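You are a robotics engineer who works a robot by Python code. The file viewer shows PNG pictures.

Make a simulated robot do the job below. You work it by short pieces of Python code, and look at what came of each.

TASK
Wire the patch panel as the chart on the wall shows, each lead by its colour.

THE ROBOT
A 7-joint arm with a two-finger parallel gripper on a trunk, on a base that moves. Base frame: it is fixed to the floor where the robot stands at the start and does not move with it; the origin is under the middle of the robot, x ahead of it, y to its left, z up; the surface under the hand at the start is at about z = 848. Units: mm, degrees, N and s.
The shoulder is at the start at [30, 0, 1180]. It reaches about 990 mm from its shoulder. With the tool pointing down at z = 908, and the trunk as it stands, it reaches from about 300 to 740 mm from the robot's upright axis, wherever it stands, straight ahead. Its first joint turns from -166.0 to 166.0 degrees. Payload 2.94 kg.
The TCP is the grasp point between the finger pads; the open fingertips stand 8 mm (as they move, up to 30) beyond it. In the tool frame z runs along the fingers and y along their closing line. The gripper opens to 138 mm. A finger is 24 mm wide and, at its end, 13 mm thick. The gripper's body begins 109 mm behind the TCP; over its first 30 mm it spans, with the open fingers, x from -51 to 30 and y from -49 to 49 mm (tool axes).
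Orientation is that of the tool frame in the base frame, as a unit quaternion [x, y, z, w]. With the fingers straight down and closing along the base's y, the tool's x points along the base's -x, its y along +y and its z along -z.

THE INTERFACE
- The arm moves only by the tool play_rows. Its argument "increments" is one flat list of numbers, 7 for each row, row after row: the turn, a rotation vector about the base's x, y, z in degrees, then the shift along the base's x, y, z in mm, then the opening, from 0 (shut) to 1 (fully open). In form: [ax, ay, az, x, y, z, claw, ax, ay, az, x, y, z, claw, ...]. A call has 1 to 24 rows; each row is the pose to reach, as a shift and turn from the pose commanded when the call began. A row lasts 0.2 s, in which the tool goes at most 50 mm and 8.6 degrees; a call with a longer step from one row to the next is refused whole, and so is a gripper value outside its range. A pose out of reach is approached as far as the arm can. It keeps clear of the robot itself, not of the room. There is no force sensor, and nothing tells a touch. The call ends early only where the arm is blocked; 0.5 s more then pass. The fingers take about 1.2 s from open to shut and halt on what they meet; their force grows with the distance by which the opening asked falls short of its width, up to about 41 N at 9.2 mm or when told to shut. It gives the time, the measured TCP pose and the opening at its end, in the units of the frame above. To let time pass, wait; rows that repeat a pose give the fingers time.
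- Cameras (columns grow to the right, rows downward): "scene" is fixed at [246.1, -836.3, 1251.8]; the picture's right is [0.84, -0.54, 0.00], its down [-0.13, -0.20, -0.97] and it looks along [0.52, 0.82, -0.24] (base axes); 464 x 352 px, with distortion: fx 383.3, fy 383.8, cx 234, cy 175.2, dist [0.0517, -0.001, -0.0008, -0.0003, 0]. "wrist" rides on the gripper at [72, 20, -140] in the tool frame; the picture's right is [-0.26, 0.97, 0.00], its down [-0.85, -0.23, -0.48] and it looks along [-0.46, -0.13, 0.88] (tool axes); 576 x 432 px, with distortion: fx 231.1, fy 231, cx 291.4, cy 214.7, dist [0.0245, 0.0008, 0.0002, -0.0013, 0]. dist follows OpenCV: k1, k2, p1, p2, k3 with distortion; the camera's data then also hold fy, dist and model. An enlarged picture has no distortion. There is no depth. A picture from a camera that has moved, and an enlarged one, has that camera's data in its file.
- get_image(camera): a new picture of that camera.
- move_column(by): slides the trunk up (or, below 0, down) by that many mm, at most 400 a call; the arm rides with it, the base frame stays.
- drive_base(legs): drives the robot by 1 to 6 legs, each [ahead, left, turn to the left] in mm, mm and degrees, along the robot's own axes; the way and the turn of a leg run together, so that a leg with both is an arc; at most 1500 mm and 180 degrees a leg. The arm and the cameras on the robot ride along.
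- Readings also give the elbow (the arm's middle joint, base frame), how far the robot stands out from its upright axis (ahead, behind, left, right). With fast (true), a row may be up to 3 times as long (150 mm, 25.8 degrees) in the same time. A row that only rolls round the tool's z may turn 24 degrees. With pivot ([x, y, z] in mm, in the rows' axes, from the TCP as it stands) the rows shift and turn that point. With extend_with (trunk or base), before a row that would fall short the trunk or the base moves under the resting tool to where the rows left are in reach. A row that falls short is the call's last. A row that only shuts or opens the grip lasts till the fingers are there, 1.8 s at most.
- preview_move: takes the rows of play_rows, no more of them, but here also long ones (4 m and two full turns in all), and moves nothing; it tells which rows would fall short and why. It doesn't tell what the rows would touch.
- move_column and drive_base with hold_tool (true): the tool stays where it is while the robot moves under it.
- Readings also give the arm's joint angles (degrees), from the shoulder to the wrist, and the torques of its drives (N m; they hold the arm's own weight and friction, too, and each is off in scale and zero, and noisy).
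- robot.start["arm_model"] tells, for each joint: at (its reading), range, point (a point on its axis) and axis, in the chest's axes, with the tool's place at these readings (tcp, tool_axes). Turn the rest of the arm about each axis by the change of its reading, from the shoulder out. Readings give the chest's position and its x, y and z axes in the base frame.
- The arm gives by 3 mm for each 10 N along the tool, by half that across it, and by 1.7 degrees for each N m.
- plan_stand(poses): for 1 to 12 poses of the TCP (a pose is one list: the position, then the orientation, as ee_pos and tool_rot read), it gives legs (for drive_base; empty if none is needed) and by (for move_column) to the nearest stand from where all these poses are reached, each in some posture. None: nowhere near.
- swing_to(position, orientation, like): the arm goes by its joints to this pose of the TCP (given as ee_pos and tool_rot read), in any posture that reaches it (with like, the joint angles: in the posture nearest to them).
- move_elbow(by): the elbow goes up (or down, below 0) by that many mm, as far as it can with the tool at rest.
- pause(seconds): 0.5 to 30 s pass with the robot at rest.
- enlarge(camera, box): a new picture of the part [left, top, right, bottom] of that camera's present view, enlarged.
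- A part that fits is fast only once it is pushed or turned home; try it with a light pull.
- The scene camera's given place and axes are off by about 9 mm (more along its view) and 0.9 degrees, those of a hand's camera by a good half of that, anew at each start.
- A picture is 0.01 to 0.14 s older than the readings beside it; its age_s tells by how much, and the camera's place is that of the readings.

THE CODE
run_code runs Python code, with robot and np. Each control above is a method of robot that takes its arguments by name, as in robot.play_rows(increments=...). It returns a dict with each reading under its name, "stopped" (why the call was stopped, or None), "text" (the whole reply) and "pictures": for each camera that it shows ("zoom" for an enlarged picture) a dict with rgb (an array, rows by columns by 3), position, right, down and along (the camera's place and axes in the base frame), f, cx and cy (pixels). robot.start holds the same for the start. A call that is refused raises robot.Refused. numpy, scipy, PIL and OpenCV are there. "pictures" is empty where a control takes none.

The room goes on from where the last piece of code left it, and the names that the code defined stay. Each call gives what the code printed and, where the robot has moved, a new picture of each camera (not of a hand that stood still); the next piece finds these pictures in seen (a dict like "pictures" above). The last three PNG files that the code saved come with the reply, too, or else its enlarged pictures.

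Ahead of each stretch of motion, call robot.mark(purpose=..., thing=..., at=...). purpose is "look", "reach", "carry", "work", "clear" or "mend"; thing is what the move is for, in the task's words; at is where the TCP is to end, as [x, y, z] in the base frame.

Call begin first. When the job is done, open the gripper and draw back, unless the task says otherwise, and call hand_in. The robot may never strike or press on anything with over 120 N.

Request:
begin()

```text
The code runs in /workdir/runs/start0.
time_s: 0.0
ee_pos: [379.5, -206.9, 1310.9]
tool_rot: [0.0, 1.0, -0.001, 0.0]
width: 137.7
joint angles: [-0.2, 4.4, -33.3, 84.2, 2.4, 92.1, -32.9]
joint torques: [1.07, -10.22, -2.05, -6.44, -0.15, 0.11, -0.16]
elbow: [85.1, -19.7, 1535.3]
trunk travel left (down, up): [-400.0, 54.0]
robot x, y, heading: [0.9, -4.3, 0.2]
stands out: [431.0, 283.0, 283.0, 300.0]
chest position: [1.0, -1.1, 1179.6]
chest axes: [[1.0, 0.0, 0.0], [0.0, 1.0, 0.0], [0.0, 0.0, 1.0]]
at 0 s; pictures: scene, wrist
```

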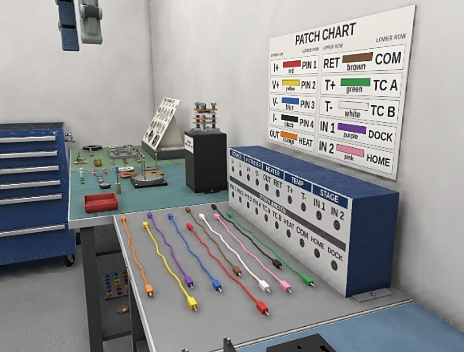

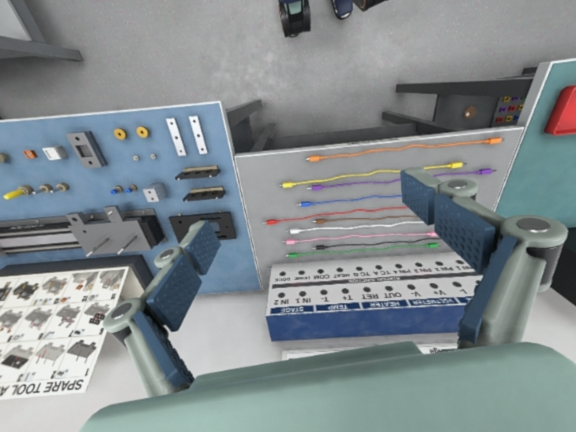

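```python
import json
print({k:(v if k not in('pictures',) else None) for k,v in robot.start.items()})
for k,v in robot.start['pictures'].items(): print(k,{a:b for a,b in v.items() if a!='rgb'})
r=robot.enlarge(camera='scene',box=[260,0,430,190])
r=robot.enlarge(camera='scene',box=[215,140,405,305])
r=robot.enlarge(camera='scene',box=[110,190,330,330])
```

```text
{'stopped': None, 'text': 'time_s: 0.0\nee_pos: [379.5, -206.9, 1310.9]\ntool_rot: [0.0, 1.0, -0.001, 0.0]\nwidth: 137.7\njoint angles: [-0.2, 4.4, -33.3, 84.2, 2.4, 92.1, -32.9]\njoint torques: [1.07, -10.22, -2.05, -6.44, -0.15, 0.11, -0.16]\nelbow: [85.1, -19.7, 1535.3]\ntrunk travel left (down, up): [-400.0, 54.0]\nrobot x, y, heading: [0.9, -4.3, 0.2]\nstands out: [431.0, 283.0, 283.0, 300.0]\nchest position: [1.0, -1.1, 1179.6]\nchest axes: [[1.0, 0.0, 0.0], [0.0, 1.0, 0.0], [0.0, 0.0, 1.0]]', 'time_s': 0.0, 'ee_pos': [379.5, -206.9, 1310.9], 'tool_rot': [0.0, 1.0, -0.001, 0.0], 'width': 137.7, 'joint angles': [-0.2, 4.4, -33.3, 84.2, 2.4, 92.1, -32.9], 'joint torques': [1.07, -10.22, -2.05, -6.44, -0.15, 0.11, -0.16], 'elbow': [85.1, -19.7, 1535.3], 'trunk travel left (down, up)': [-400.0, 54.0], 'robot x, y, heading': [0.9, -4.3, 0.2], 'stands out': [431.0, 283.0, 283.0, 300.0], 'chest position': [1.0, -1.1, 1179.6], 'chest axes': [[1.0, 0.0, 0.0], [0.0, 1.0, 0.0], [0.0, 0.0, 1.0]], 'pictures': None, 'arm_model': {'at': [-0.23, 4.39, -33.29, 84.24, 2.38, 92.06, -32.92], 'range': [[-164.0, 164.0], [-84.0, 118.0], [-147.0, 147.0], [2.0, 147.0], [-164.0, 164.0], [-115.0, 115.0], [-172.0, 172.0]], 'point': [[30.0, 0.0, -140.0], [30.0, 0.0, 0.0], [38.3, 0.0, 107.7], [86.2, -18.6, 356.8], [179.9, -77.5, 395.0], [379.6, -206.6, 403.6], [379.6, -206.7, 333.6]], 'axis': [[0.0, 0.0, -1.0], [-0.0041, 1.0, 0.0], [0.0766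, 0.0003, 0.9971], [0.5439, 0.8381, -0.042], [0.8391, -0.5427, 0.0364], [0.5431, 0.8397, -0.0005], [0.0, -0.0007, -1.0]], 'slides': [False, False, False, False, False, False, False], 'tcp': [379.6, -206.8, 131.6], 'tool_axes': [[-1.0, -0.0004, 0.0], [-0.0004, 1.0, -0.0007], [0.0, -0.0007, -1.0]]}}
scene {'position': array([ 246.1, -836.3, 1251.8]), 'right': array([ 0.8432, -0.5376,  0.    ]), 'down': array([-0.1271, -0.1994, -0.9716]), 'along': array([ 0.5224,  0.8193, -0.2365]), 'f': 383.3, 'cx': 234.0, 'cy': 175.2, 'fy': 383.8, 'dist': array([ 0.0517, -0.001 , -0.0008, -0.0003,  0.    ]), 'model': 'radial', 'age_s': 0.08}
wrist {'position': array([ 307.4, -188.6, 1451.3]), 'right': array([ 2.631e-01,  9.648e-01, -6.000e-04]), 'down': array([ 0.8493, -0.2314,  0.4744]), 'along': array([ 0.4576, -0.1253, -0.8803]), 'f': 231.1, 'cx': 291.4, 'cy': 214.7, 'fy': 231.0, 'dist': array([ 0.0245,  0.0008,  0.0002, -0.0013,  0.    ]), 'model': 'radial', 'age_s': 0.085}
at 0 s; pictures: 002_zoom.png, 003_zoom.png, 004_zoom.png
```

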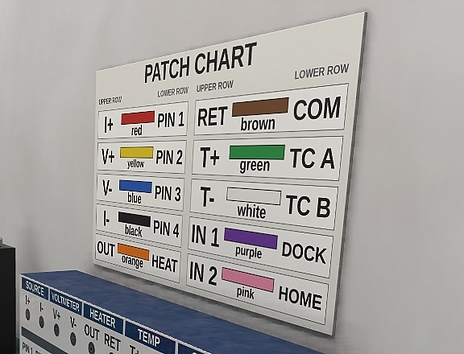

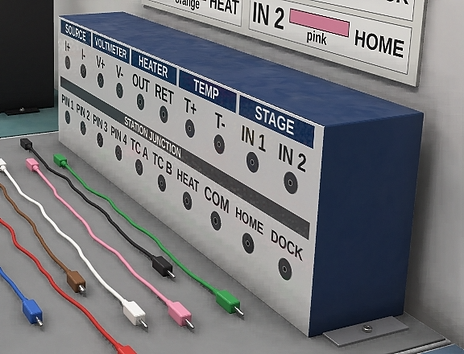

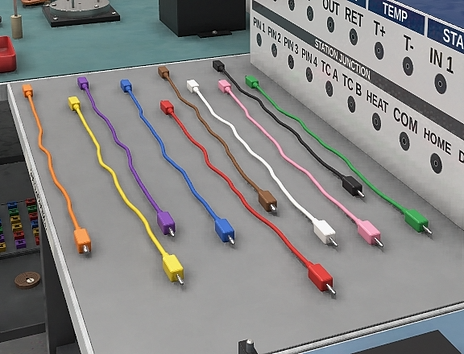

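```python
import cv2, pickle
from PIL import Image
Z={}
def zoom(cam,box,name=None,save=None):
    r=robot.enlarge(camera=cam,box=box)
    p=r['pictures']['zoom']
    if name: Z[name]=p
    if save: Image.fromarray(p['rgb']).save(save)
    return p
p=zoom('wrist',[255,130,400,270],'w0a')
print({a:b for a,b in p.items() if a!='rgb'},p['rgb'].shape)
p=zoom('wrist',[255,240,480,360],'w0b')
p=zoom('wrist',[390,120,530,260],'w0c')
```

```text
{'position': array([ 307.4, -188.6, 1451.3]), 'right': array([ 2.631e-01,  9.648e-01, -6.000e-04]), 'down': array([ 0.8493, -0.2314,  0.4744]), 'along': array([ 0.4576, -0.1253, -0.8803]), 'f': 720.0, 'cx': 176.1, 'cy': 263.0, 'age_s': 0.085} (435, 576, 3)
at 0 s; pictures: 005_zoom.png, 006_zoom.png, 007_zoom.png
```

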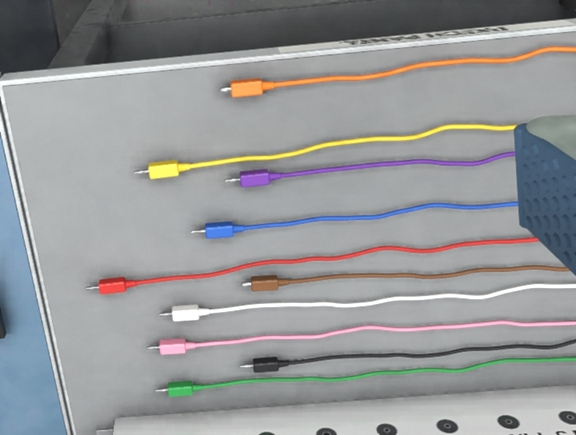

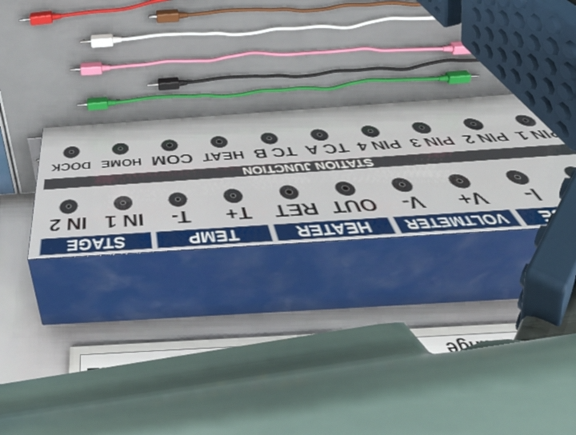

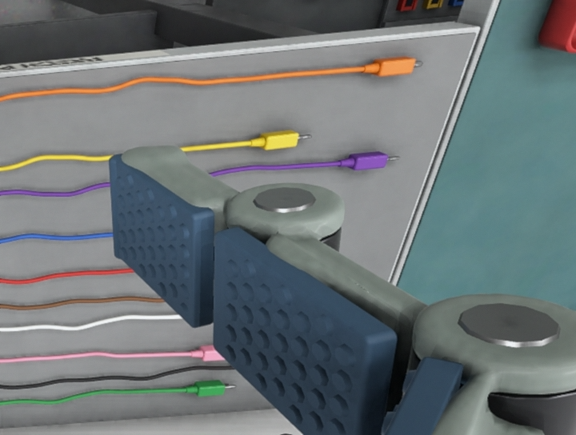

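```python
p=zoom('scene',[245,262,322,320],'s0a')
print({a:b for a,b in p.items() if a!='rgb'},p['rgb'].shape)
p=zoom('scene',[285,195,362,280],'s0b')
p=zoom('scene',[222,150,299,240],'s0c')
```

```text
{'position': array([ 246.1, -836.3, 1251.8]), 'right': array([ 0.8432, -0.5376,  0.    ]), 'down': array([-0.1271, -0.1994, -0.9716]), 'along': array([ 0.5224,  0.8193, -0.2365]), 'f': 2321.6, 'cx': -66.4, 'cy': -519.4, 'age_s': 0.08} (354, 464, 3)
at 0 s; pictures: 008_zoom.png, 009_zoom.png, 010_zoom.png
```

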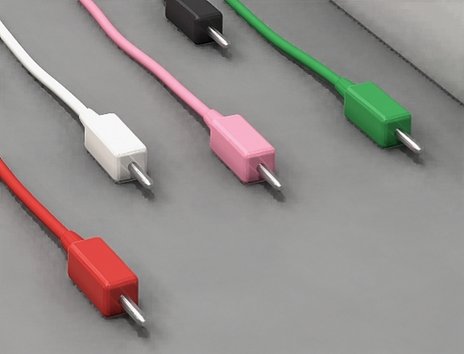

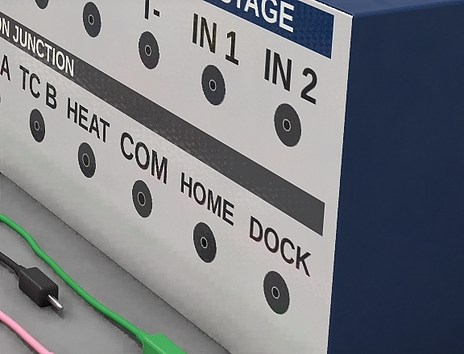

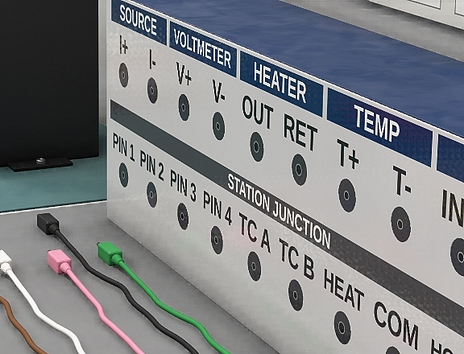

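```python
from scipy.spatial.transform import Rotation as Rot
from scipy.optimize import least_squares
np.set_printoptions(precision=2,suppress=True,linewidth=160)
def ray(p,uv):
    u,v=uv
    if 'dist' in p:
        K=np.array([[p['f'],0,p['cx']],[0,p['fy'],p['cy']],[0,0,1]])
        x,y=cv2.undistortPoints(np.array([[[u,v]]],float),K,np.array(p['dist']))[0,0]
    else:
        x=(u-p['cx'])/p['f']; y=(v-p['cy'])/p['f']
    d=p['right']*x+p['down']*y+p['along']
    return np.array(p['position'],float),d/np.linalg.norm(d)
def proj(p,X):
    X=np.atleast_2d(X)-p['position']
    c=np.stack([X@p['right'],X@p['down'],X@p['along']],1)
    if 'dist' in p:
        K=np.array([[p['f'],0,p['cx']],[0,p['fy'],p['cy']],[0,0,1]])
        return cv2.projectPoints(c,np.zeros(3),np.zeros(3),K,np.array(p['dist']))[0][:,0]
    return np.stack([c[:,0]/c[:,2]*p['f']+p['cx'],c[:,1]/c[:,2]*p['f']+p['cy']],1)
def tri(rs):
    A=np.zeros((3,3));b=np.zeros(3)
    for o,d in rs:
        M=np.eye(3)-np.outer(d,d);A+=M;b+=M@o
    X=np.linalg.solve(A,b)
    return X,[np.linalg.norm(np.cross(X-o,d)) for o,d in rs]
def onz(p,uv,z):
    o,d=ray(p,uv);return o+d*(z-o[2])/d[2]
for n,a,b in [('IN2',(287,125),(68,206)),('IN1',(212,85),(123,203)),('T-',(148,50),(178,199)),('DOCK',(275,292),(71,152)),('HOME',(204,242),(120,148)),('COM',(142,199),(170,145))]:
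    print(n,tri([ray(Z['s0b'],a),ray(Z['w0b'],b)]))
for n,a,b in [('I-',(152,90),(517,177)),('V+',(183,107),(459,181)),('OUT',(256,146),(345,188)),('P1',(123,175),(525,121)),('P2',(152,194),(473,124)),('P4',(217,240),(371,131))]:
    print(n,tri([ray(Z['s0c'],a),ray(Z['w0b'],b)]))
for n,a,b in [('red tip',(143,323),(87,288)),('white tip',(151,186),(161,315)),('pink tip',(280,187),(148,348)),('green tip',(419,151),(156,390))]:
    print(n,tri([ray(Z['s0a'],a),ray(Z['w0a'],b)]))
```

```text
IN2 (array([ 792.15, -350.7 ,  981.51]), [np.float64(0.2667419194903944), np.float64(0.2667419194903767)])
IN1 (array([ 803.16, -291.31,  981.42]), [np.float64(0.604310922182945), np.float64(0.6043109221827428)])
T- (array([ 814.11, -232.37,  980.93]), [np.float64(0.17589163302223737), np.float64(0.1758916330221993)])
DOCK (array([ 792.17, -350.32,  896.77]), [np.float64(0.4076886754997589), np.float64(0.407688675499699)])
HOME (array([ 802.85, -291.38,  896.23]), [np.float64(0.1397483864336799), np.float64(0.13974838643350782)])
COM (array([ 815.04, -231.73,  895.08]), [np.float64(0.015135316816806027), np.float64(0.015135316816711172)])
I- (array([880.19, 122.98, 979.  ]), [np.float64(0.5021471045055472), np.float64(0.5021471045057396)])
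V+ (array([868.51,  62.9 , 979.76]), [np.float64(0.11828438821290738), np.float64(0.11828438821251108)])
OUT (array([846.18, -55.76, 980.55]), [np.float64(0.23363281129008817), np.float64(0.23363281128968919)])
P1 (array([891.74, 183.44, 892.97]), [np.float64(0.3613846985728138), np.float64(0.36138469857248046)])
P2 (array([880.48, 123.55, 893.61]), [np.float64(1.0032306241772742), np.float64(1.003230624177297)])
P4 (array([859.26,   5.61, 893.48]), [np.float64(0.7003205203971923), np.float64(0.7003205203973815)])
red tip (array([ 621.13, -363.26,  853.15]), [np.float64(0.9403704037104285), np.float64(0.9403704037105518)])
white tip (array([ 670.27, -303.28,  851.97]), [np.float64(0.7366801759921437), np.float64(0.7366801759921956)])
pink tip (array([ 704.64, -326.64,  852.27]), [np.float64(0.6202867602927081), np.float64(0.6202867602927552)])
green tip (array([ 758.7 , -333.78,  851.75]), [np.float64(0.2718964626607053), np.float64(0.2718964626607264)])
at 0 s; pictures: none, as the robot has not moved
```

```python
W0=robot.start['pictures']['wrist']; S0=robot.start['pictures']['scene']
for uv in [(235,154),(524,127),(262,290),(220,102),(0,121),(540,63)]:
    print(uv,onz(W0,uv,846))
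for uv in [(114,216),(150,351),(412,300),(345,297),(229,205),(69,220)]:
    print('scene',uv,onz(S0,uv,846))
for uv in [(296,36),(343,17),(365,10)]:
    print('floor',uv,onz(W0,uv,0),onz(W0,uv,100))
print(tri([ray(Z['s0b'],(353,15)),ray(Z['w0b'],(28,258))]))
zoom('wrist',[200,0,576,200],'w0d')
zoom('scene',[0,150,230,352],'s0d')
zoom('scene',[0,0,150,110],'s0e')
```

```text
(235, 154) [ 410.63 -368.89  846.  ]
(524, 127) [537.44 332.05 846.  ]
(262, 290) [ 891.06 -457.55  846.  ]
(220, 102) [ 289.01 -356.87  846.  ]
(0, 121) [ 199.49 -870.32  846.  ]
(540, 63) [405.97 336.76 846.  ]
scene (114, 216) [540.88 318.51 846.  ]
scene (150, 351) [ 415.55 -329.05  846.  ]
scene (412, 300) [ 888.52 -459.01  846.  ]
scene (345, 297) [ 788.23 -385.73  846.  ]
scene (229, 205) [898.57 218.54 846.  ]
scene (69, 220) [418.69 356.12 846.  ]
floor (296, 36) [  91.31 -105.78    0.  ] [ 106.2  -111.49  100.  ]
floor (343, 17) [ 82.16 131.08   0.  ] [ 97.68 109.05 100.  ]
floor (365, 10) [ 85.36 235.71   0.  ] [100.66 206.47 100.  ]
(array([ 786.27, -388.36, 1045.36]), [np.float64(0.16333677469332278), np.float64(0.16333677469371757)])
at 0 s; pictures: 011_zoom.png, 012_zoom.png, 013_zoom.png
```

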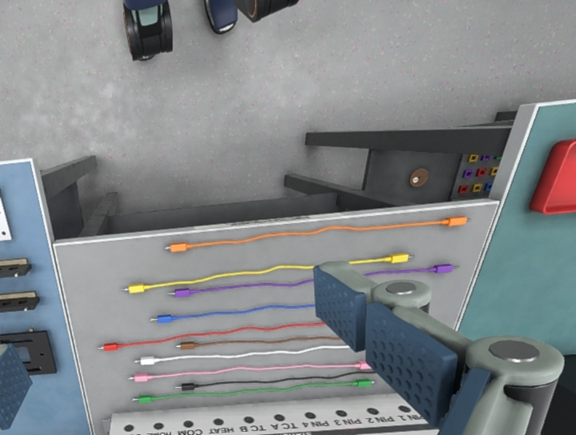

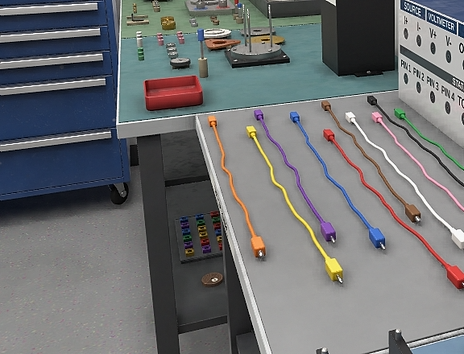

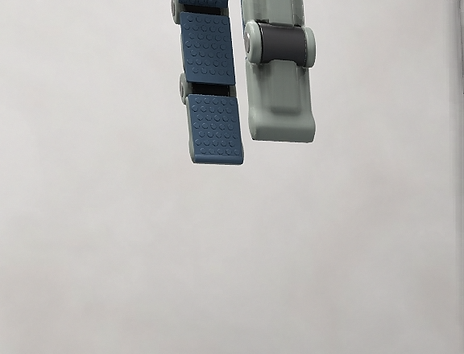

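```python
def big(p,fn,box=None,k=2):
    im=p['rgb']
    if box: im=im[box[1]:box[3],box[0]:box[2]]
    im=cv2.resize(im,None,fx=k,fy=k,interpolation=cv2.INTER_CUBIC)
    Image.fromarray(im).save(fn)
p=zoom('scene',[245,290,285,322],'s_red'); print({a:b for a,b in p.items() if a in('f','cx','cy')},p['rgb'].shape)
big(p,'a.png',k=2)
p=zoom('wrist',[260,195,356,267],'w_r'); print({a:b for a,b in p.items() if a in('f','cx','cy')},p['rgb'].shape)
big(p,'b.png',k=2)
```

```text
{'f': 4316.7, 'cx': -115.4, 'cy': -1285.6} (354, 464, 3)
{'f': 1387.8, 'cx': 188.1, 'cy': 119.8} (435, 576, 3)
at 0 s; pictures: a.png, b.png
```

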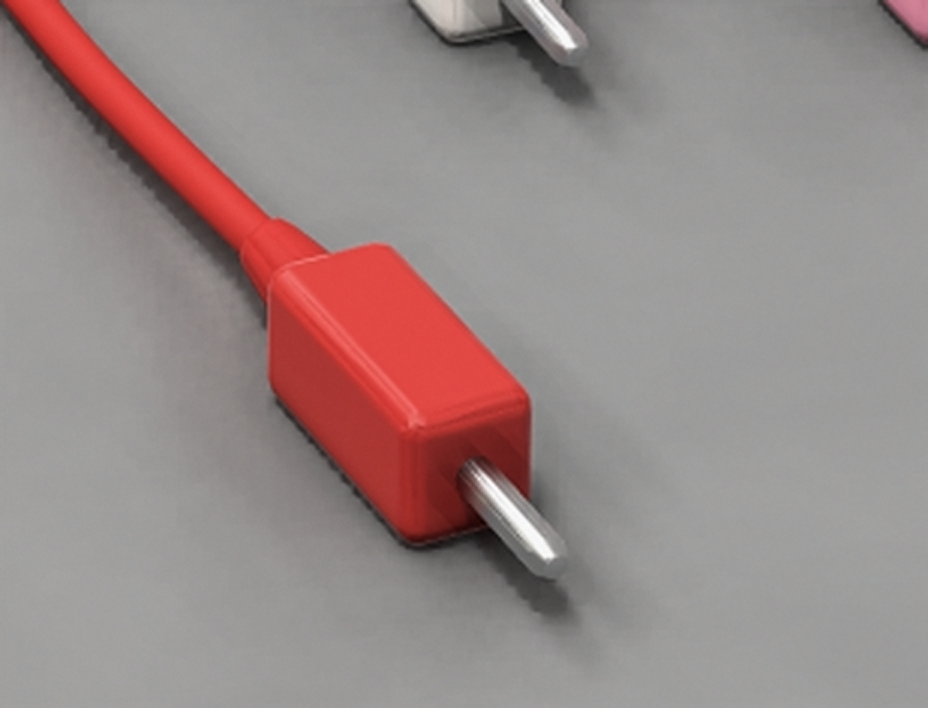

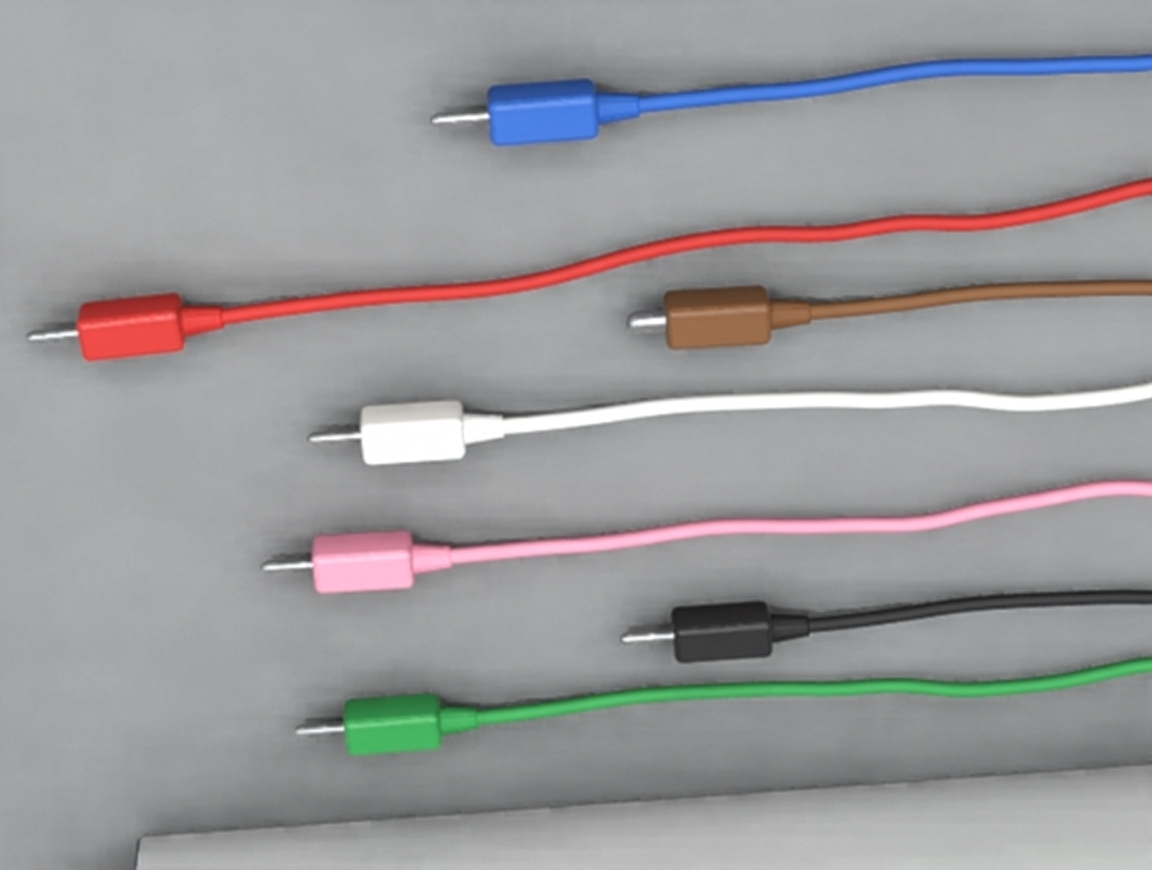

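```python
p=zoom('scene',[113,192,190,250],'s_l1'); big(p,'a.png')
p=zoom('scene',[165,190,242,248],'s_l2'); big(p,'b.png')
p=zoom('wrist',[272,140,368,212],'w_r2'); big(p,'c.png')
```

```text
at 0 s; pictures: a.png, b.png, c.png
```

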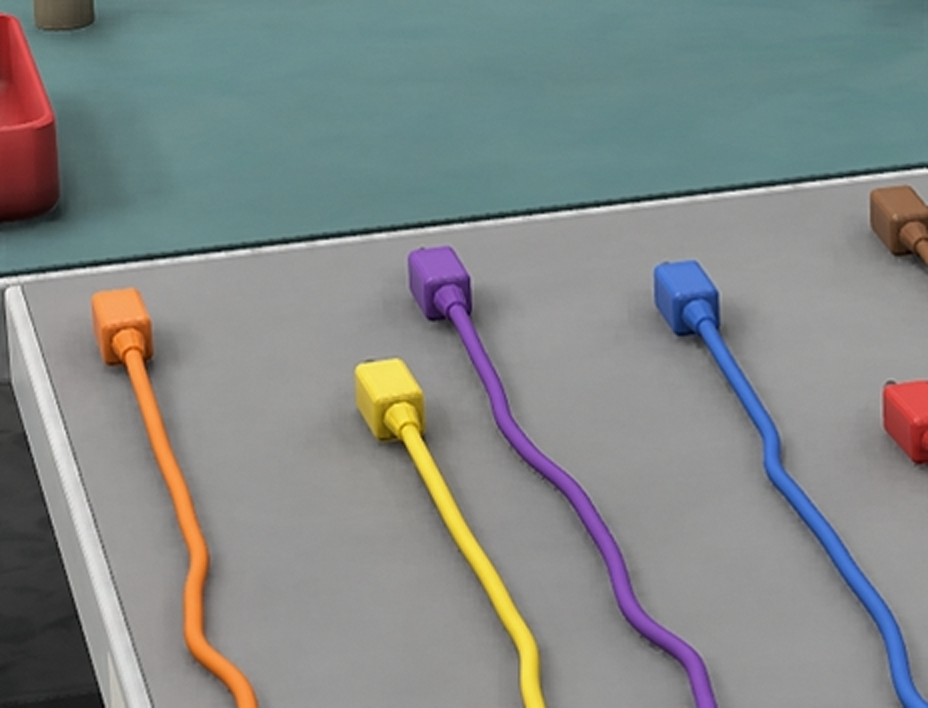

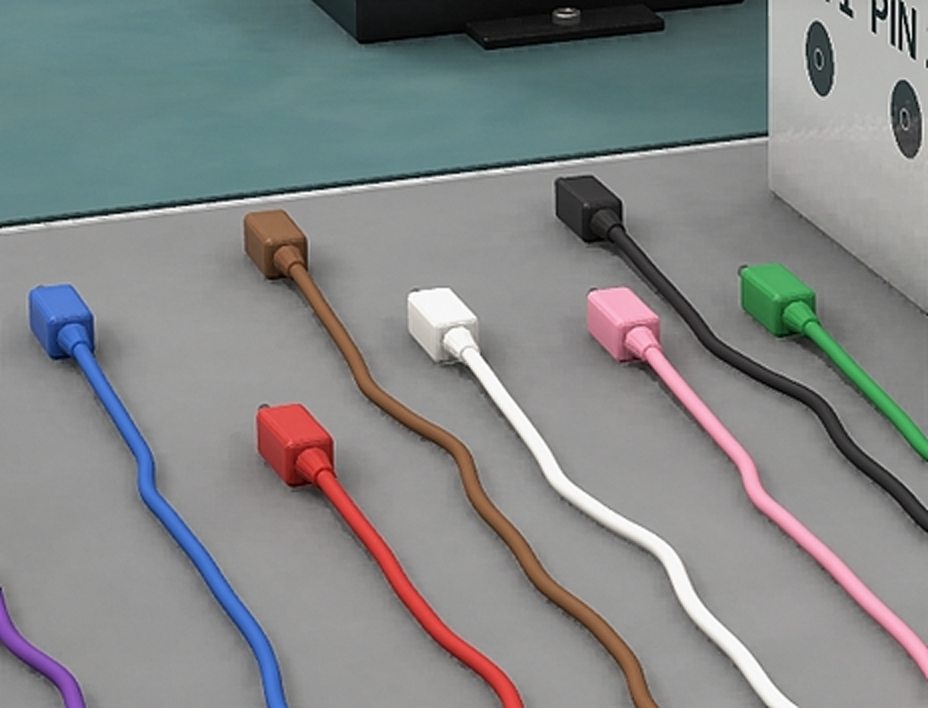

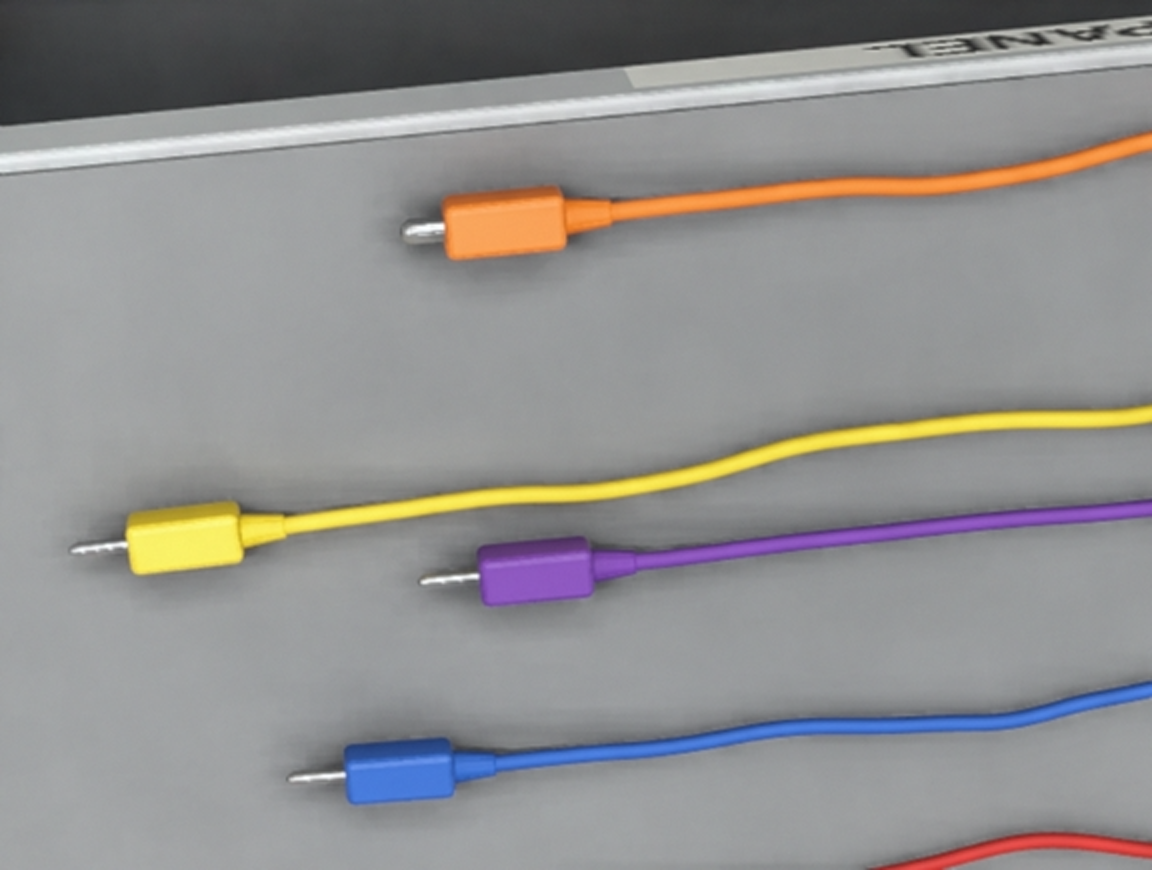

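```python
th=np.radians(-10.55)
def pframe(th):
    n=np.array([np.cos(th),np.sin(th),0]); t=np.array([-np.sin(th),np.cos(th),0]); return n,t
N,T=pframe(th); UP=np.array([0,0,1.])
P0=np.array([842.,-83.5,0])
def topan(X): return np.array([(X-P0)@N,(X-P0)@T,X[2]])
def frompan(a,s,z): return P0+a*N+s*T+z*UP
raw={('orange','R'):('w_r2',505,222),('yellow','R'):('w_r2',185,538),('purple','R'):('w_r2',536,571),('blue','R'):('w_r2',399,771),
('red','R'):('w_r',130,327),('brown','R'):('w_r',717,317),('white','R'):('w_r',412,432),('pink','R'):('w_r',363,562),('black','R'):('w_r',722,631),('green','R'):('w_r',393,724),
('orange','L'):('s_l1',122,326),('yellow','L'):('s_l1',389,398),('purple','L'):('s_l1',439,283),('blue','L'):('s_l1',686,297),
('red','L'):('s_l2',295,444),('brown','L'):('s_l2',276,243),('white','L'):('s_l2',443,324),('pink','L'):('s_l2',623,324),('black','L'):('s_l2',588,208),('green','L'):('s_l2',778,299)}
PL={}
for k,(n,u,v) in raw.items():
    PL[k]=onz(Z[n],(u/2-.25,v/2-.25),852 if k[1]=='R' else 850.5); print(k,PL[k],topan(PL[k]))
for uv in [(396,67),(281,141),(368,161),(210,389)]:
    print(topan(onz(Z['w0c'],uv,850.5)))
```

```text
('orange', 'R') [ 473.55 -173.24  852.  ] [-345.79 -155.69  852.  ]
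('yellow', 'R') [ 525.3  -259.89  852.  ] [-279.05 -231.39  852.  ]
('purple', 'R') [ 554.35 -183.99  852.  ] [-264.39 -151.46  852.  ]
('blue', 'R') [ 595.74 -226.52  852.  ] [-215.91 -185.69  852.  ]
('red', 'R') [ 626.52 -339.77  852.  ] [-164.92 -291.4   852.  ]
('brown', 'R') [ 662.18 -197.88  852.  ] [-155.84 -145.37  852.  ]
('white', 'R') [ 674.87 -279.84  852.  ] [-128.35 -223.62  852.  ]
('pink', 'R') [ 710.28 -302.54  852.  ] [ -89.39 -239.45  852.  ]
('black', 'R') [ 756.71 -216.49  852.  ] [ -59.5  -146.36  852.  ]
('green', 'R') [ 763.65 -308.8   852.  ] [ -35.77 -235.84  852.  ]
('orange', 'L') [553.9  266.91 850.5 ] [-347.39  291.74  850.5 ]
('yellow', 'L') [592.67 183.28 850.5 ] [-293.96  216.62  850.5 ]
('purple', 'L') [631.88 254.89 850.5 ] [-268.53  294.2   850.5 ]
('blue', 'L') [680.93 211.12 850.5 ] [-212.29  260.15  850.5 ]
('red', 'L') [693.09 101.28 850.5 ] [-180.23  154.39  850.5 ]
('brown', 'L') [753.88 236.91 850.5 ] [-145.3   298.86  850.5 ]
('white', 'L') [761.75 156.42 850.5 ] [-122.82  221.17  850.5 ]
('pink', 'L') [800.36 131.81 850.5 ] [-80.36 204.04 850.5 ]
('black', 'L') [838.96 217.79 850.5 ] [-58.15 295.64 850.5 ]
('green', 'L') [843.62 126.7  850.5 ] [-36.9  206.95 850.5 ]
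[-349.92  292.91  850.5 ]
[-295.13  215.78  850.5 ]
[-271.08  294.64  850.5 ]
[-37.93 208.74 850.5 ]
at 0 s; pictures: none, as the robot has not moved
```

```python
AM=robot.start['arm_model']
def fk(q):
    R=np.eye(3);t=np.zeros(3);pts=[]
    for i in range(7):
        ax=np.array(AM['axis'][i]);ax/=np.linalg.norm(ax);p=np.array(AM['point'][i])
        pts.append(R@p+t)
        Ri=Rot.from_rotvec(ax*np.radians(q[i]-AM['at'][i])).as_matrix()
        t=t+R@(p-Ri@p);R=R@Ri
    return R@np.array(AM['tcp'])+t,R@np.array(AM['tool_axes']).T,pts
def toolR(u,tilt=30,roll=0):
    u=np.array(u,float);u/=np.linalg.norm(u);t=np.radians(tilt)
    l=np.cross(UP,u);l/=np.linalg.norm(l);up=np.cross(u,l)
    z=u*np.sin(t)-up*np.cos(t);x=-u*np.cos(t)-up*np.sin(t)
    R=np.stack([x,np.cross(z,x),z],1)
    return Rot.from_rotvec(u*np.radians(roll)).as_matrix()@R
lo=np.array(AM['range'])[:,0];hi=np.array(AM['range'])[:,1]
def ik(p,R,chest,head=0,q0=None):
    Rb=Rot.from_euler('z',head,degrees=True).as_matrix()
    pl=Rb.T@(p-chest);Rl=Rb.T@R
    q0=np.array(AM['at']) if q0 is None else np.array(q0)
    def f(q):
        a,b,_=fk(q)
        return np.r_[(a-pl),Rot.from_matrix(b@Rl.T).as_rotvec()*300,(q-q0)*0.01]
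    s=least_squares(f,np.clip(q0,lo+1,hi-1),bounds=(lo,hi))
    return s.x,np.linalg.norm(s.fun[:6])
SOCK={('U',i):frompan(0,270-60*i,981) for i in range(10)}
SOCK.update({('L',i):frompan(0,270-60*i,896) for i in range(10)})
tests=[]
for k in [('green','R'),('green','L'),('black','L'),('black','R'),('orange','R'),('orange','L'),('red','R'),('yellow','R')]:
    R=toolR(T if k[1]=='L' else -T); tests.append((k,PL[k]-R[:,2]*28,R))
for k in [('U',0),('U',9),('L',0),('L',9),('L',4)]:
    R=toolR(N); tests.append((k,SOCK[k]-N*13-R[:,2]*28,R))
for ch in [np.array([140,10,1180.]),np.array([140,10,1080.]),np.array([160,10,1130.])]:
    print(ch,topan(ch))
    for k,p,R in tests:
        q,e=ik(p,R,ch); print('  ',k,q.round(0),round(e,1), 'wrist dist',round(np.linalg.norm(p-R[:,2]*272-ch-[30,0,0])))
r=robot.plan_stand(poses=[list(map(float,np.r_[p,Rot.from_matrix(R).as_quat()])) for k,p,R in tests[:12]]); print(r['text'])
```

```text
[ 140.   10. 1180.] [-707.25  -36.61 1180.  ]
   ('green', 'R') [ -7.  77. -51.  60.  23.  54.  77.] 0.0 wrist dist 648
   ('green', 'L') [  8.  67.  11.  59.  25.  53. -99.] 0.0 wrist dist 651
   ('black', 'L') [  1.  67.  12.  60.  24.  48. -92.] 0.0 wrist dist 648
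   ('black', 'R') [-19.  75. -53.  69.  26.  54.  82.] 0.0 wrist dist 623
   ('orange', 'R') [-46.  59. -58. 134.  54.  22.  50.] 0.0 wrist dist 340
   ('orange', 'L') [ 19.  48.  41. 127. -15.   3. -56.] 0.0 wrist dist 379
   ('red', 'R') [-15.  68. -56.  95.  38.  34.  55.] 0.0 wrist dist 529
   ('yellow', 'R') [-29.  61. -57. 121.  49.  23.  45.] 0.0 wrist dist 408
   ('U', 0) [-40.  51. -34.  77.  19.  32.  20.] 0.0 wrist dist 599
   ('U', 9) [ 28.  43. -11.  85.  39.  31. -54.] 0.0 wrist dist 571
   ('L', 0) [-39.  59. -33.  77.  25.  24.  17.] 0.0 wrist dist 597
   ('L', 9) [ 37.  50.   3.  85.  33.  20. -54.] 0.0 wrist dist 568
   ('L', 4) [ -5.  45. -12.  98.  27.   9. -16.] 0.0 wrist dist 519
[ 140.   10. 1080.] [-707.25  -36.61 1080.  ]
   ('green', 'R') [ -8.  67. -52.  62.  20.  60.  74.] 0.0 wrist dist 645
   ('green', 'L') [  6.  58.   6.  61.  28.  61. -96.] 0.0 wrist dist 648
   ('black', 'L') [ -1.  57.   8.  62.  27.  56. -89.] 0.0 wrist dist 645
   ('black', 'R') [-20.  65. -55.  70.  21.  60.  79.] 0.0 wrist dist 620
   ('orange', 'R') [-58.  55. -79. 135.  43.  36.  52.] 0.0 wrist dist 334
   ('orange', 'L') [ 24.  32.  48. 128.  13.  16. -76.] 0.0 wrist dist 374
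   ('red', 'R') [-18.  58. -62.  96.  30.  42.  56.] 0.0 wrist dist 526
   ('yellow', 'R') [-38.  53. -72. 122.  38.  34.  48.] 0.0 wrist dist 403
   ('U', 0) [-39.  44. -33.  71.  12.  43.  23.] 0.0 wrist dist 618
   ('U', 9) [ 23.  36. -20.  79.  36.  43. -48.] 0.0 wrist dist 590
   ('L', 0) [-40.  50. -34.  76.  18.  34.  20.] 0.0 wrist dist 601
   ('L', 9) [ 27.  42. -13.  84.  39.  33. -53.] 0.0 wrist dist 573
   ('L', 4) [-13.  36. -22.  96.  25.  21. -13.] 0.0 wrist dist 524
[ 160.   10. 1130.] [-687.59  -32.95 1130.  ]
   ('green', 'R') [-11.  70. -53.  69.  24.  53.  73.] 0.0 wrist dist 625
   ('green', 'L') [  8.  59.  10.  68.  27.  53. -99.] 0.0 wrist dist 627
   ('black', 'L') [  1.  59.  12.  69.  26.  48. -91.] 0.0 wrist dist 625
   ('black', 'R') [-23.  68. -55.  77.  25.  54.  78.] 0.0 wrist dist 600
   ('orange', 'R') [-53.  55. -69. 139.  49.  26.  49.] 0.0 wrist dist 314
   ('orange', 'L') [ -23.   29.   -5.  131.   83.   29. -139.] 0.0 wrist dist 354
   ('red', 'R') [-17.  62. -59. 101.  36.  36.  52.] 0.0 wrist dist 506
   ('yellow', 'R') [-34.  56. -64. 126.  45.  26.  44.] 0.0 wrist dist 383
   ('U', 0) [-42.  44. -35.  80.  15.  35.  22.] 0.0 wrist dist 588
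   ('U', 9) [ 25.  37. -16.  87.  40.  36. -54.] 0.0 wrist dist 562
   ('L', 0) [-42.  52. -35.  83.  22.  26.  18.] 0.0 wrist dist 578
   ('L', 9) [ 34.  43.  -4.  90.  40.  25. -59.] 0.0 wrist dist 552
   ('L', 4) [ -8.  38. -16. 102.  27.  12. -16.] 0.0 wrist dist 499
legs: [[225.0, 75.0, 0.0]]
by: 0.0
at 0 s; pictures: scene, wrist
```

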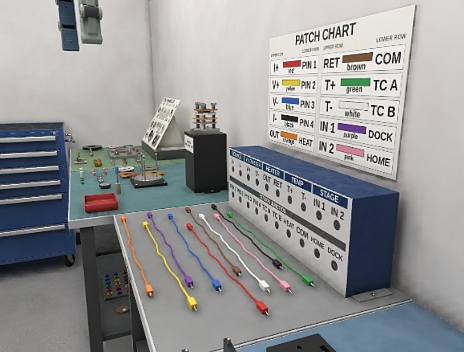

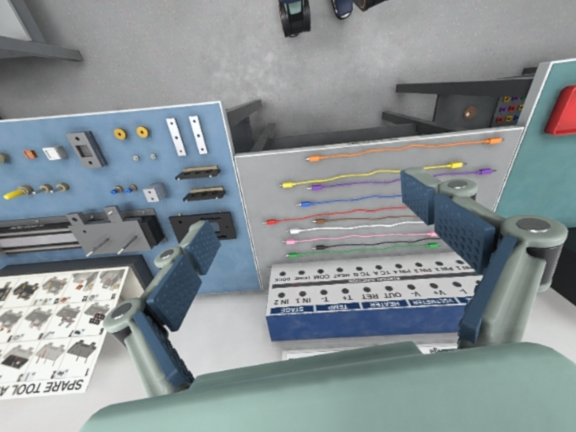

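```python
from scipy import ndimage as ndi
import io,contextlib
def camR(p):
    M=np.stack([p['right'],p['down'],p['along']],1).astype(float)
    u,_,v=np.linalg.svd(M);return u@v
CAL={'scene':np.zeros(6),'wrist':np.zeros(6)}
def corr(p,cam,c=None):
    c=CAL[cam] if c is None else c
    R=camR(p);q=dict(p)
    q['position']=np.array(p['position'])+R@c[:3]
    R=R@Rot.from_rotvec(np.radians(c[3:6])).as_matrix()
    q['right'],q['down'],q['along']=R.T
    return q
def cur(cam): return robot.get_image(camera=cam)['pictures'][cam]
def zoomat(cam,full,X,k=6):
    uv=proj(corr(full,cam),X)[0];H,W=full['rgb'].shape[:2]
    w,h=W/k,H/k
    l=int(np.clip(round(uv[0]-w/2),0,W-w));t=int(np.clip(round(uv[1]-h/2),0,H-h))
    return zoom(cam,[l,t,int(l+w),int(t+h)])
def sample(p,X,gray=False):
    uv=proj(p,X.reshape(-1,3)).astype(np.float32).reshape(X.shape[:-1]+(2,))
    im=p['rgb'].astype(np.float32)
    if gray: im=im.mean(2)
    return cv2.remap(im,uv[...,0],uv[...,1],cv2.INTER_LINEAR,borderValue=np.nan if gray else 0)
def rect(p,C,half=20,res=0.1,gray=True):
    g=np.arange(-half,half+1e-6,res)
    X=C+(-T)[None,None]*g[None,:,None]+(-UP)[None,None]*g[:,None,None]
    return sample(p,X,gray)
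RD=9.0
def finddisc(p,C,search=10,fixr=False):
    res=0.2;half=search+13
    im=rect(p,C,half,res);ok=np.isfinite(im)
    if ok.mean()<0.4: return None
    im=np.where(ok,im,np.nanmedian(im))
    n=int(11.5/res);g=np.arange(-n,n+1)*res;rr=np.hypot(*np.meshgrid(g,g))
    k=((rr>RD+.4)&(rr<RD+2.2))*1.;k/=k.sum();k2=((rr<RD-.4)&(rr>4))*1.;k2/=k2.sum()
    sc=cv2.filter2D(im.astype(np.float32),-1,(k-k2).astype(np.float32))
    g=np.arange(im.shape[0])*res-half;sc[np.hypot(*np.meshgrid(g,g))>search]=-1e9
    i,j=np.unravel_index(sc.argmax(),sc.shape);c=C-T*g[j]-UP*g[i]
    for it in range(2):
        an=np.radians(np.arange(0,360,4));r=np.arange(RD-2.5,RD+2.5,.05)
        D=np.cos(an)[:,None]*T+np.sin(an)[:,None]*UP
        v=sample(p,c+D[:,None]*r[None,:,None],True)
        gd=ndi.gaussian_filter1d(v,4,axis=1,order=1);fin=np.isfinite(gd).all(1);gd=np.nan_to_num(gd)
        m=gd.argmax(1);s=gd.max(1);good=fin&(s>0.4*np.percentile(s,80))&(m>3)&(m<len(r)-4)
        if good.sum()<20: return None
        pts=np.stack([np.cos(an),np.sin(an)],1)[good]*r[m[good]][:,None]
        f=lambda x:np.r_[np.hypot(*(pts-x[:2]).T)-x[2],(x[2]-RD)*(10 if fixr else 0.01)]
        so=least_squares(f,[0,0,RD],loss='cauchy',f_scale=.12)
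        c=c+T*so.x[0]+UP*so.x[1]
    inl=(np.abs(so.fun[:-1])<.3).sum()/90
    return dict(c=c,r=so.x[2],inl=inl,sc=float(sc.max()))
def nrm(p,X):
    c=camR(p).T@(X-p['position']);return c[:2]/c[2]
OBS=[]  # (view id, cam, given pose, key, normalised xy, weight)
def survey(cam,vid,keys=None,search=8,add=True,minin=.75,verb=False):
    full=cur(cam);fc=corr(full,cam);H,W=full['rgb'].shape[:2];out={};zs=[]
    for k in (keys or SOCK):
        X=SOCK[k]
        if (X-fc['position'])@fc['along']<30: continue
        xy=nrm(fc,X)
        if np.abs(xy).max()>1.3: continue
        uv=proj(fc,X)[0]
        if not(8<uv[0]<W-8 and 8<uv[1]<H-8): continue
        z=zoomat(cam,full,X);zc=corr(z,cam);d=finddisc(zc,X,search)
        if d is None: continue
        good=d['inl']>=minin and abs(d['r']-RD)<0.8
        if verb: print(k,topan(d['c'])-topan(X),round(d['r'],2),round(d['inl'],2),round(d['sc']),good)
        if good:
            out[k]=d
            if add: OBS.append((vid,cam,{a:full[a] for a in('position','right','down','along')},k,nrm(zc,d['c'])))
    return out
p=zoomat('scene',S0,SOCK[('L',9)]);Image.fromarray(rect(p,SOCK[('L',9)],gray=False).astype(np.uint8)).save('a.png')
a=survey('scene','s0',add=False,verb=True)
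```

```text
('U', 0) [ 0.    0.03 -1.97] 10.15 0.81 68 False
('U', 1) [ 0.   -0.19 -1.77] 10.22 0.89 71 False
('U', 2) [ 0.   -0.75 -1.46] 10.14 0.87 77 False
('U', 3) [-0.   -0.94 -1.19] 10.13 0.89 77 False
('U', 4) [-0.   -1.01 -0.96] 10.12 0.93 77 False
('U', 5) [-0.   -1.   -0.72] 10.08 0.97 81 False
('U', 6) [ 0.   -1.31 -0.46] 10.13 0.99 76 False
('U', 7) [-0.   -1.52 -0.07] 10.12 0.96 78 False
('U', 8) [ 0.   -1.36  0.14] 10.18 0.97 73 False
('U', 9) [ 0.   -1.54  0.34] 10.12 1.0 80 False
('L', 0) [-0.    0.26 -2.14] 10.21 0.81 67 False
('L', 1) [ 0.   -0.16 -1.92] 10.29 0.84 63 False
('L', 2) [-0.  -0.5 -1.6] 10.28 0.88 73 False
('L', 3) [ 0.   -0.86 -1.31] 10.22 0.91 69 False
('L', 4) [ 0.   -0.93 -1.09] 10.24 0.92 70 False
('L', 5) [-0.   -0.96 -0.83] 10.18 0.94 78 False
('L', 6) [-0.   -1.37 -0.53] 10.22 0.96 70 False
('L', 7) [-0.   -1.47 -0.25] 10.25 0.96 69 False
('L', 8) [ 0.   -1.43  0.1 ] 10.28 0.97 71 False
('L', 9) [-0.   -1.55  0.23] 10.23 0.99 71 False
at 0 s; pictures: a.png
```

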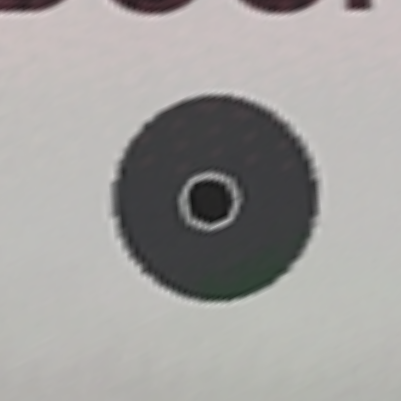

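```python
RD=10.1
a=survey('scene','s0',add=True); print(len(a))
a=survey('wrist','w0',add=True,verb=True)
r=robot.preview_move(increments=[0,0,0,0,0,0,1]); print(r['text'])
```

```text
20
('U', 0) [-0.    2.09 -2.91] 10.41 0.44 60 False
('U', 1) [-0.    0.7  -2.71] 10.24 0.99 129 True
('U', 2) [ 0.   -0.39 -2.16] 10.14 0.99 130 True
('U', 3) [ 0.   -1.09 -1.66] 10.11 1.0 136 True
('U', 4) [ 0.   -1.63 -1.1 ] 10.09 0.99 133 True
('U', 5) [-0.   -1.82 -0.62] 10.01 0.98 146 True
('U', 6) [-0.   -2.06 -0.13] 10.04 1.0 129 True
('U', 7) [ 0.   -2.07  0.38] 10.02 1.0 134 True
('U', 8) [-0.   -1.68  0.89] 10.09 1.0 144 True
('U', 9) [ 0.   -1.38  1.39] 9.99 1.0 132 True
('L', 0) [ 0.    2.93 -4.61] 10.27 0.96 125 True
('L', 1) [-0.    1.6  -3.97] 10.32 0.96 134 True
('L', 2) [-0.    0.4  -3.29] 10.23 0.96 127 True
('L', 3) [ 0.   -0.34 -2.65] 10.18 0.96 136 True
('L', 4) [-0. -1. -2.] 10.15 0.98 132 True
('L', 5) [ 0.   -1.25 -1.32] 10.04 0.87 131 True
('L', 6) [ 0.   -1.64 -0.65] 10.12 0.97 129 True
('L', 7) [ 0.   -1.67 -0.05] 10.11 0.98 132 True
('L', 8) [ 0.   -1.34  0.5 ] 10.15 1.0 129 True
('L', 9) [-0.   -1.18  1.17] 10.06 0.97 140 True
every row is in reach
at 0 s; pictures: scene, wrist, 082_zoom.png, 083_zoom.png, 084_zoom.png
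```

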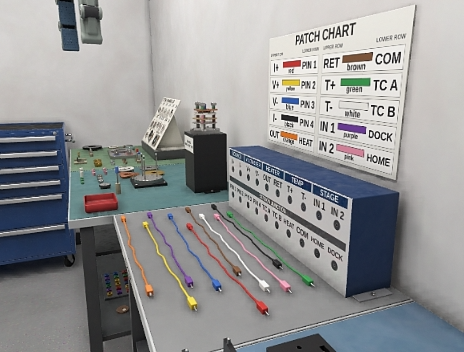

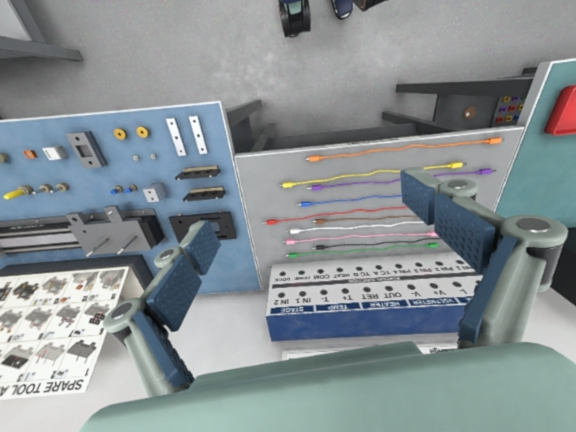

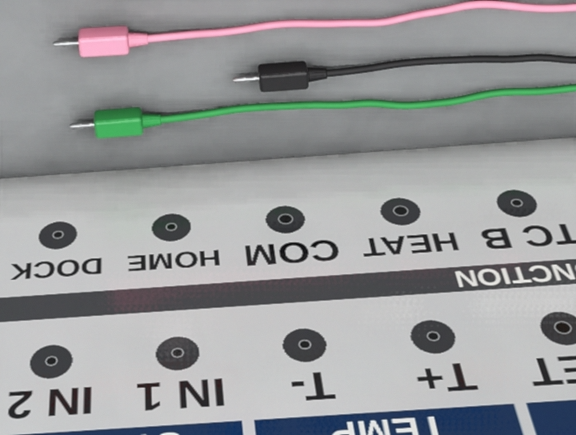

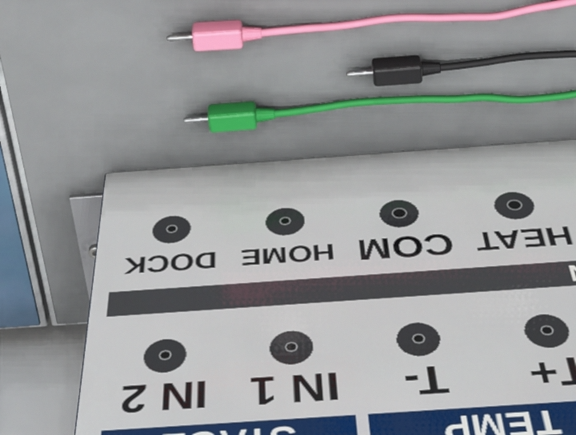

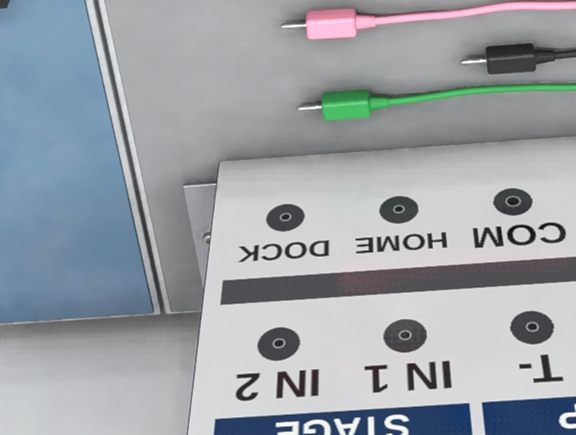

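```python
def blank(): Image.fromarray(np.zeros((8,8,3),np.uint8)).save('n.png')
robot.mark(purpose='reach',thing='green lead',at=[534,-192,1190])
r=robot.drive_base(legs=[[155,15,0]]); print(r['text'])
a=survey('wrist','w1'); print(len(a))
r=robot.move_column(by=-120); print(r['text'])
a=survey('wrist','w2'); print(len(a))
blank()
```

```text
time_s: 1.7
ee_pos: [533.3, -192.3, 1310.3]
tool_rot: [0.002, 1.0, -0.001, 0.0]
width: 137.7
joint angles: [-0.2, 4.4, -33.3, 84.2, 2.4, 92.1, -32.9]
joint torques: [1.16, -10.14, -1.99, -6.45, -0.15, 0.14, -0.13]
elbow: [240.6, -4.5, 1537.4]
trunk travel left (down, up): [-400.0, 54.0]
robot x, y, heading: [153.3, 17.5, -0.2]
stands out: [431.0, 283.0, 283.0, 300.0]
chest position: [153.7, 15.1, 1179.3]
chest axes: [[1.0, -0.004, -0.0002], [0.004, 1.0, 0.0], [0.0002, 0.0, 1.0]]
16
time_s: 3.7
ee_pos: [533.5, -192.0, 1192.0]
tool_rot: [0.002, 1.0, -0.001, 0.0]
width: 137.7
joint angles: [0.0, 4.4, -33.0, 84.1, 2.4, 92.2, -32.9]
joint torques: [0.89, -10.01, -1.99, -6.2, -0.13, 0.04, -0.17]
elbow: [240.6, -4.0, 1413.5]
trunk travel left (down, up): [-280.0, 174.0]
robot x, y, heading: [155.4, 15.6, -0.1]
stands out: [431.0, 283.0, 283.0, 300.0]
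chest position: [154.5, 13.9, 1059.9]
chest axes: [[1.0, -0.004, 0.0], [0.004, 1.0, 0.0], [0.0, 0.0, 1.0]]
16
at 4 s; pictures: scene, wrist, n.png
```

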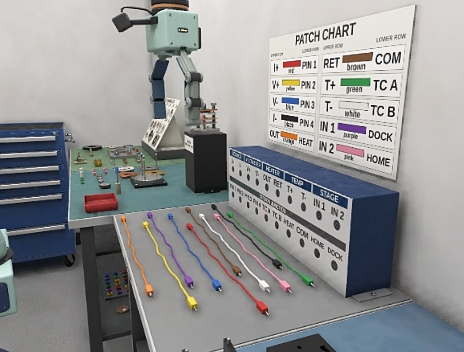

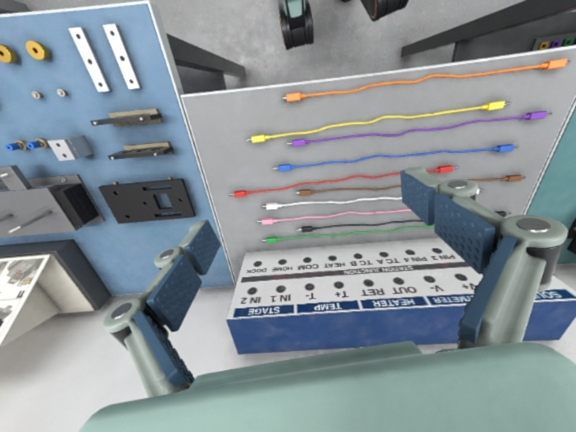

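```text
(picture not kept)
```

```python
p=zoom('scene',[105,0,235,135],'grip'); big(p,'a.png')
PAN=np.array([842.,-83.5,896,-10.55,60,85.])  # x,y,z lower row,yaw,pitch,row gap
def sockpos(P,k):
    n,t=pframe(np.radians(P[3]))
    return np.array([P[0],P[1],P[2]])+t*(4.5-k[1])*P[4]+UP*(P[5] if k[0]=='U' else 0)
VIEWD={}
def bundle(sp=0.3,sr=0.06,verb=True,apply=True):
    global PAN,N,T,P0
    vids=sorted({o[0] for o in OBS if o[1]=='wrist'});vi={v:i for i,v in enumerate(vids)}
    G={}
    for o in OBS: G.setdefault((o[0],o[1]),[o[2],[],[]]);G[(o[0],o[1])][1].append(o[3]);G[(o[0],o[1])][2].append(o[4])
    G={k:(np.array(v[0]['position']),camR(v[0]),np.array([[4.5-q[1],q[0]=='U'] for q in v[1]],float),np.array(v[2])) for k,v in G.items()}
    def res(x,parts=False):
        P=x[:6];cs={'scene':x[6:12],'wrist':x[12:18]};n,t=pframe(np.radians(P[3]));out=[];pp={}
        for (vid,cam),(p,R,ij,xy) in G.items():
            c=cs[cam];p=p+R@c[:3];R=R@Rot.from_rotvec(np.radians(c[3:])).as_matrix()
            if cam=='wrist':
                d=x[18+6*vi[vid]:24+6*vi[vid]];Rd=Rot.from_rotvec(np.radians(d[3:])).as_matrix();p=p+d[:3];R=Rd@R
            X=P[:3]+ij[:,:1]*P[4]*t+ij[:,1:]*P[5]*UP
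            C=(X-p)@R;e=(C[:,:2]/C[:,2:]-xy)*C[:,2:]
            sig=0.06+C[:,2:]*0.00015
            out.append((e/sig).ravel());pp[vid]=np.sqrt((e**2).mean())
        if parts: return pp
        out+= [x[6:9]/8,x[9:12]/.8,x[12:15]/4,x[15:18]/.5,[(P[4]-60)/.3,(P[5]-85)/1.]]
        out.append((x[18:].reshape(-1,6)/np.array([sp]*3+[sr]*3)).ravel())
        return np.concatenate(out)
    x0=np.r_[PAN,CAL['scene'],CAL['wrist'],np.concatenate([VIEWD.get(v,np.zeros(6)) for v in vids])]
    s=least_squares(res,x0,loss='soft_l1',f_scale=2.,x_scale='jac');x=s.x
    sd=np.sqrt(np.diag(np.linalg.inv(s.jac.T@s.jac)))
    if verb:
        print('panel',x[:6],sd[:6]);print('scene',x[6:12],sd[6:12]);print('wrist',x[12:18],sd[12:18])
        pp=res(x,True)
        for v in pp:
            if verb>1 or v in list(pp)[-6:]: print(' ',v,round(pp[v],2),x[18+6*vi[v]:24+6*vi[v]] if v in vi else '')
    if apply:
        PAN=x[:6];CAL['scene']=x[6:12];CAL['wrist']=x[12:18]
        for v in vids: VIEWD[v]=x[18+6*vi[v]:24+6*vi[v]]
        N,T=pframe(np.radians(PAN[3]));P0=np.array([PAN[0],PAN[1],0])
        for k in SOCK: SOCK[k]=sockpos(PAN,k)
bundle()
```

```text
panel [842.95 -88.19 899.29  -9.97  59.91  84.9 ] [4.03 4.09 3.82 0.22 0.13 0.2 ]
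scene [10.68  0.74 -3.31  0.22 -0.45 -0.15] [4.43 3.73 3.97 0.04 0.21 0.08]
wrist [ 1.39 -1.58 -0.94 -0.36 -0.3   0.1 ] [3.7  3.8  3.66 0.07 0.11 0.19]
  s0 0.05 
  w0 0.06 [ 0.17  0.06  0.03 -0.02 -0.09  0.01]
  w1 0.05 [-0.22 -0.37  0.19 -0.05  0.02 -0.01]
  w2 0.04 [ 0.04  0.29 -0.23  0.07  0.06 -0.01]
at 4 s; pictures: a.png
```

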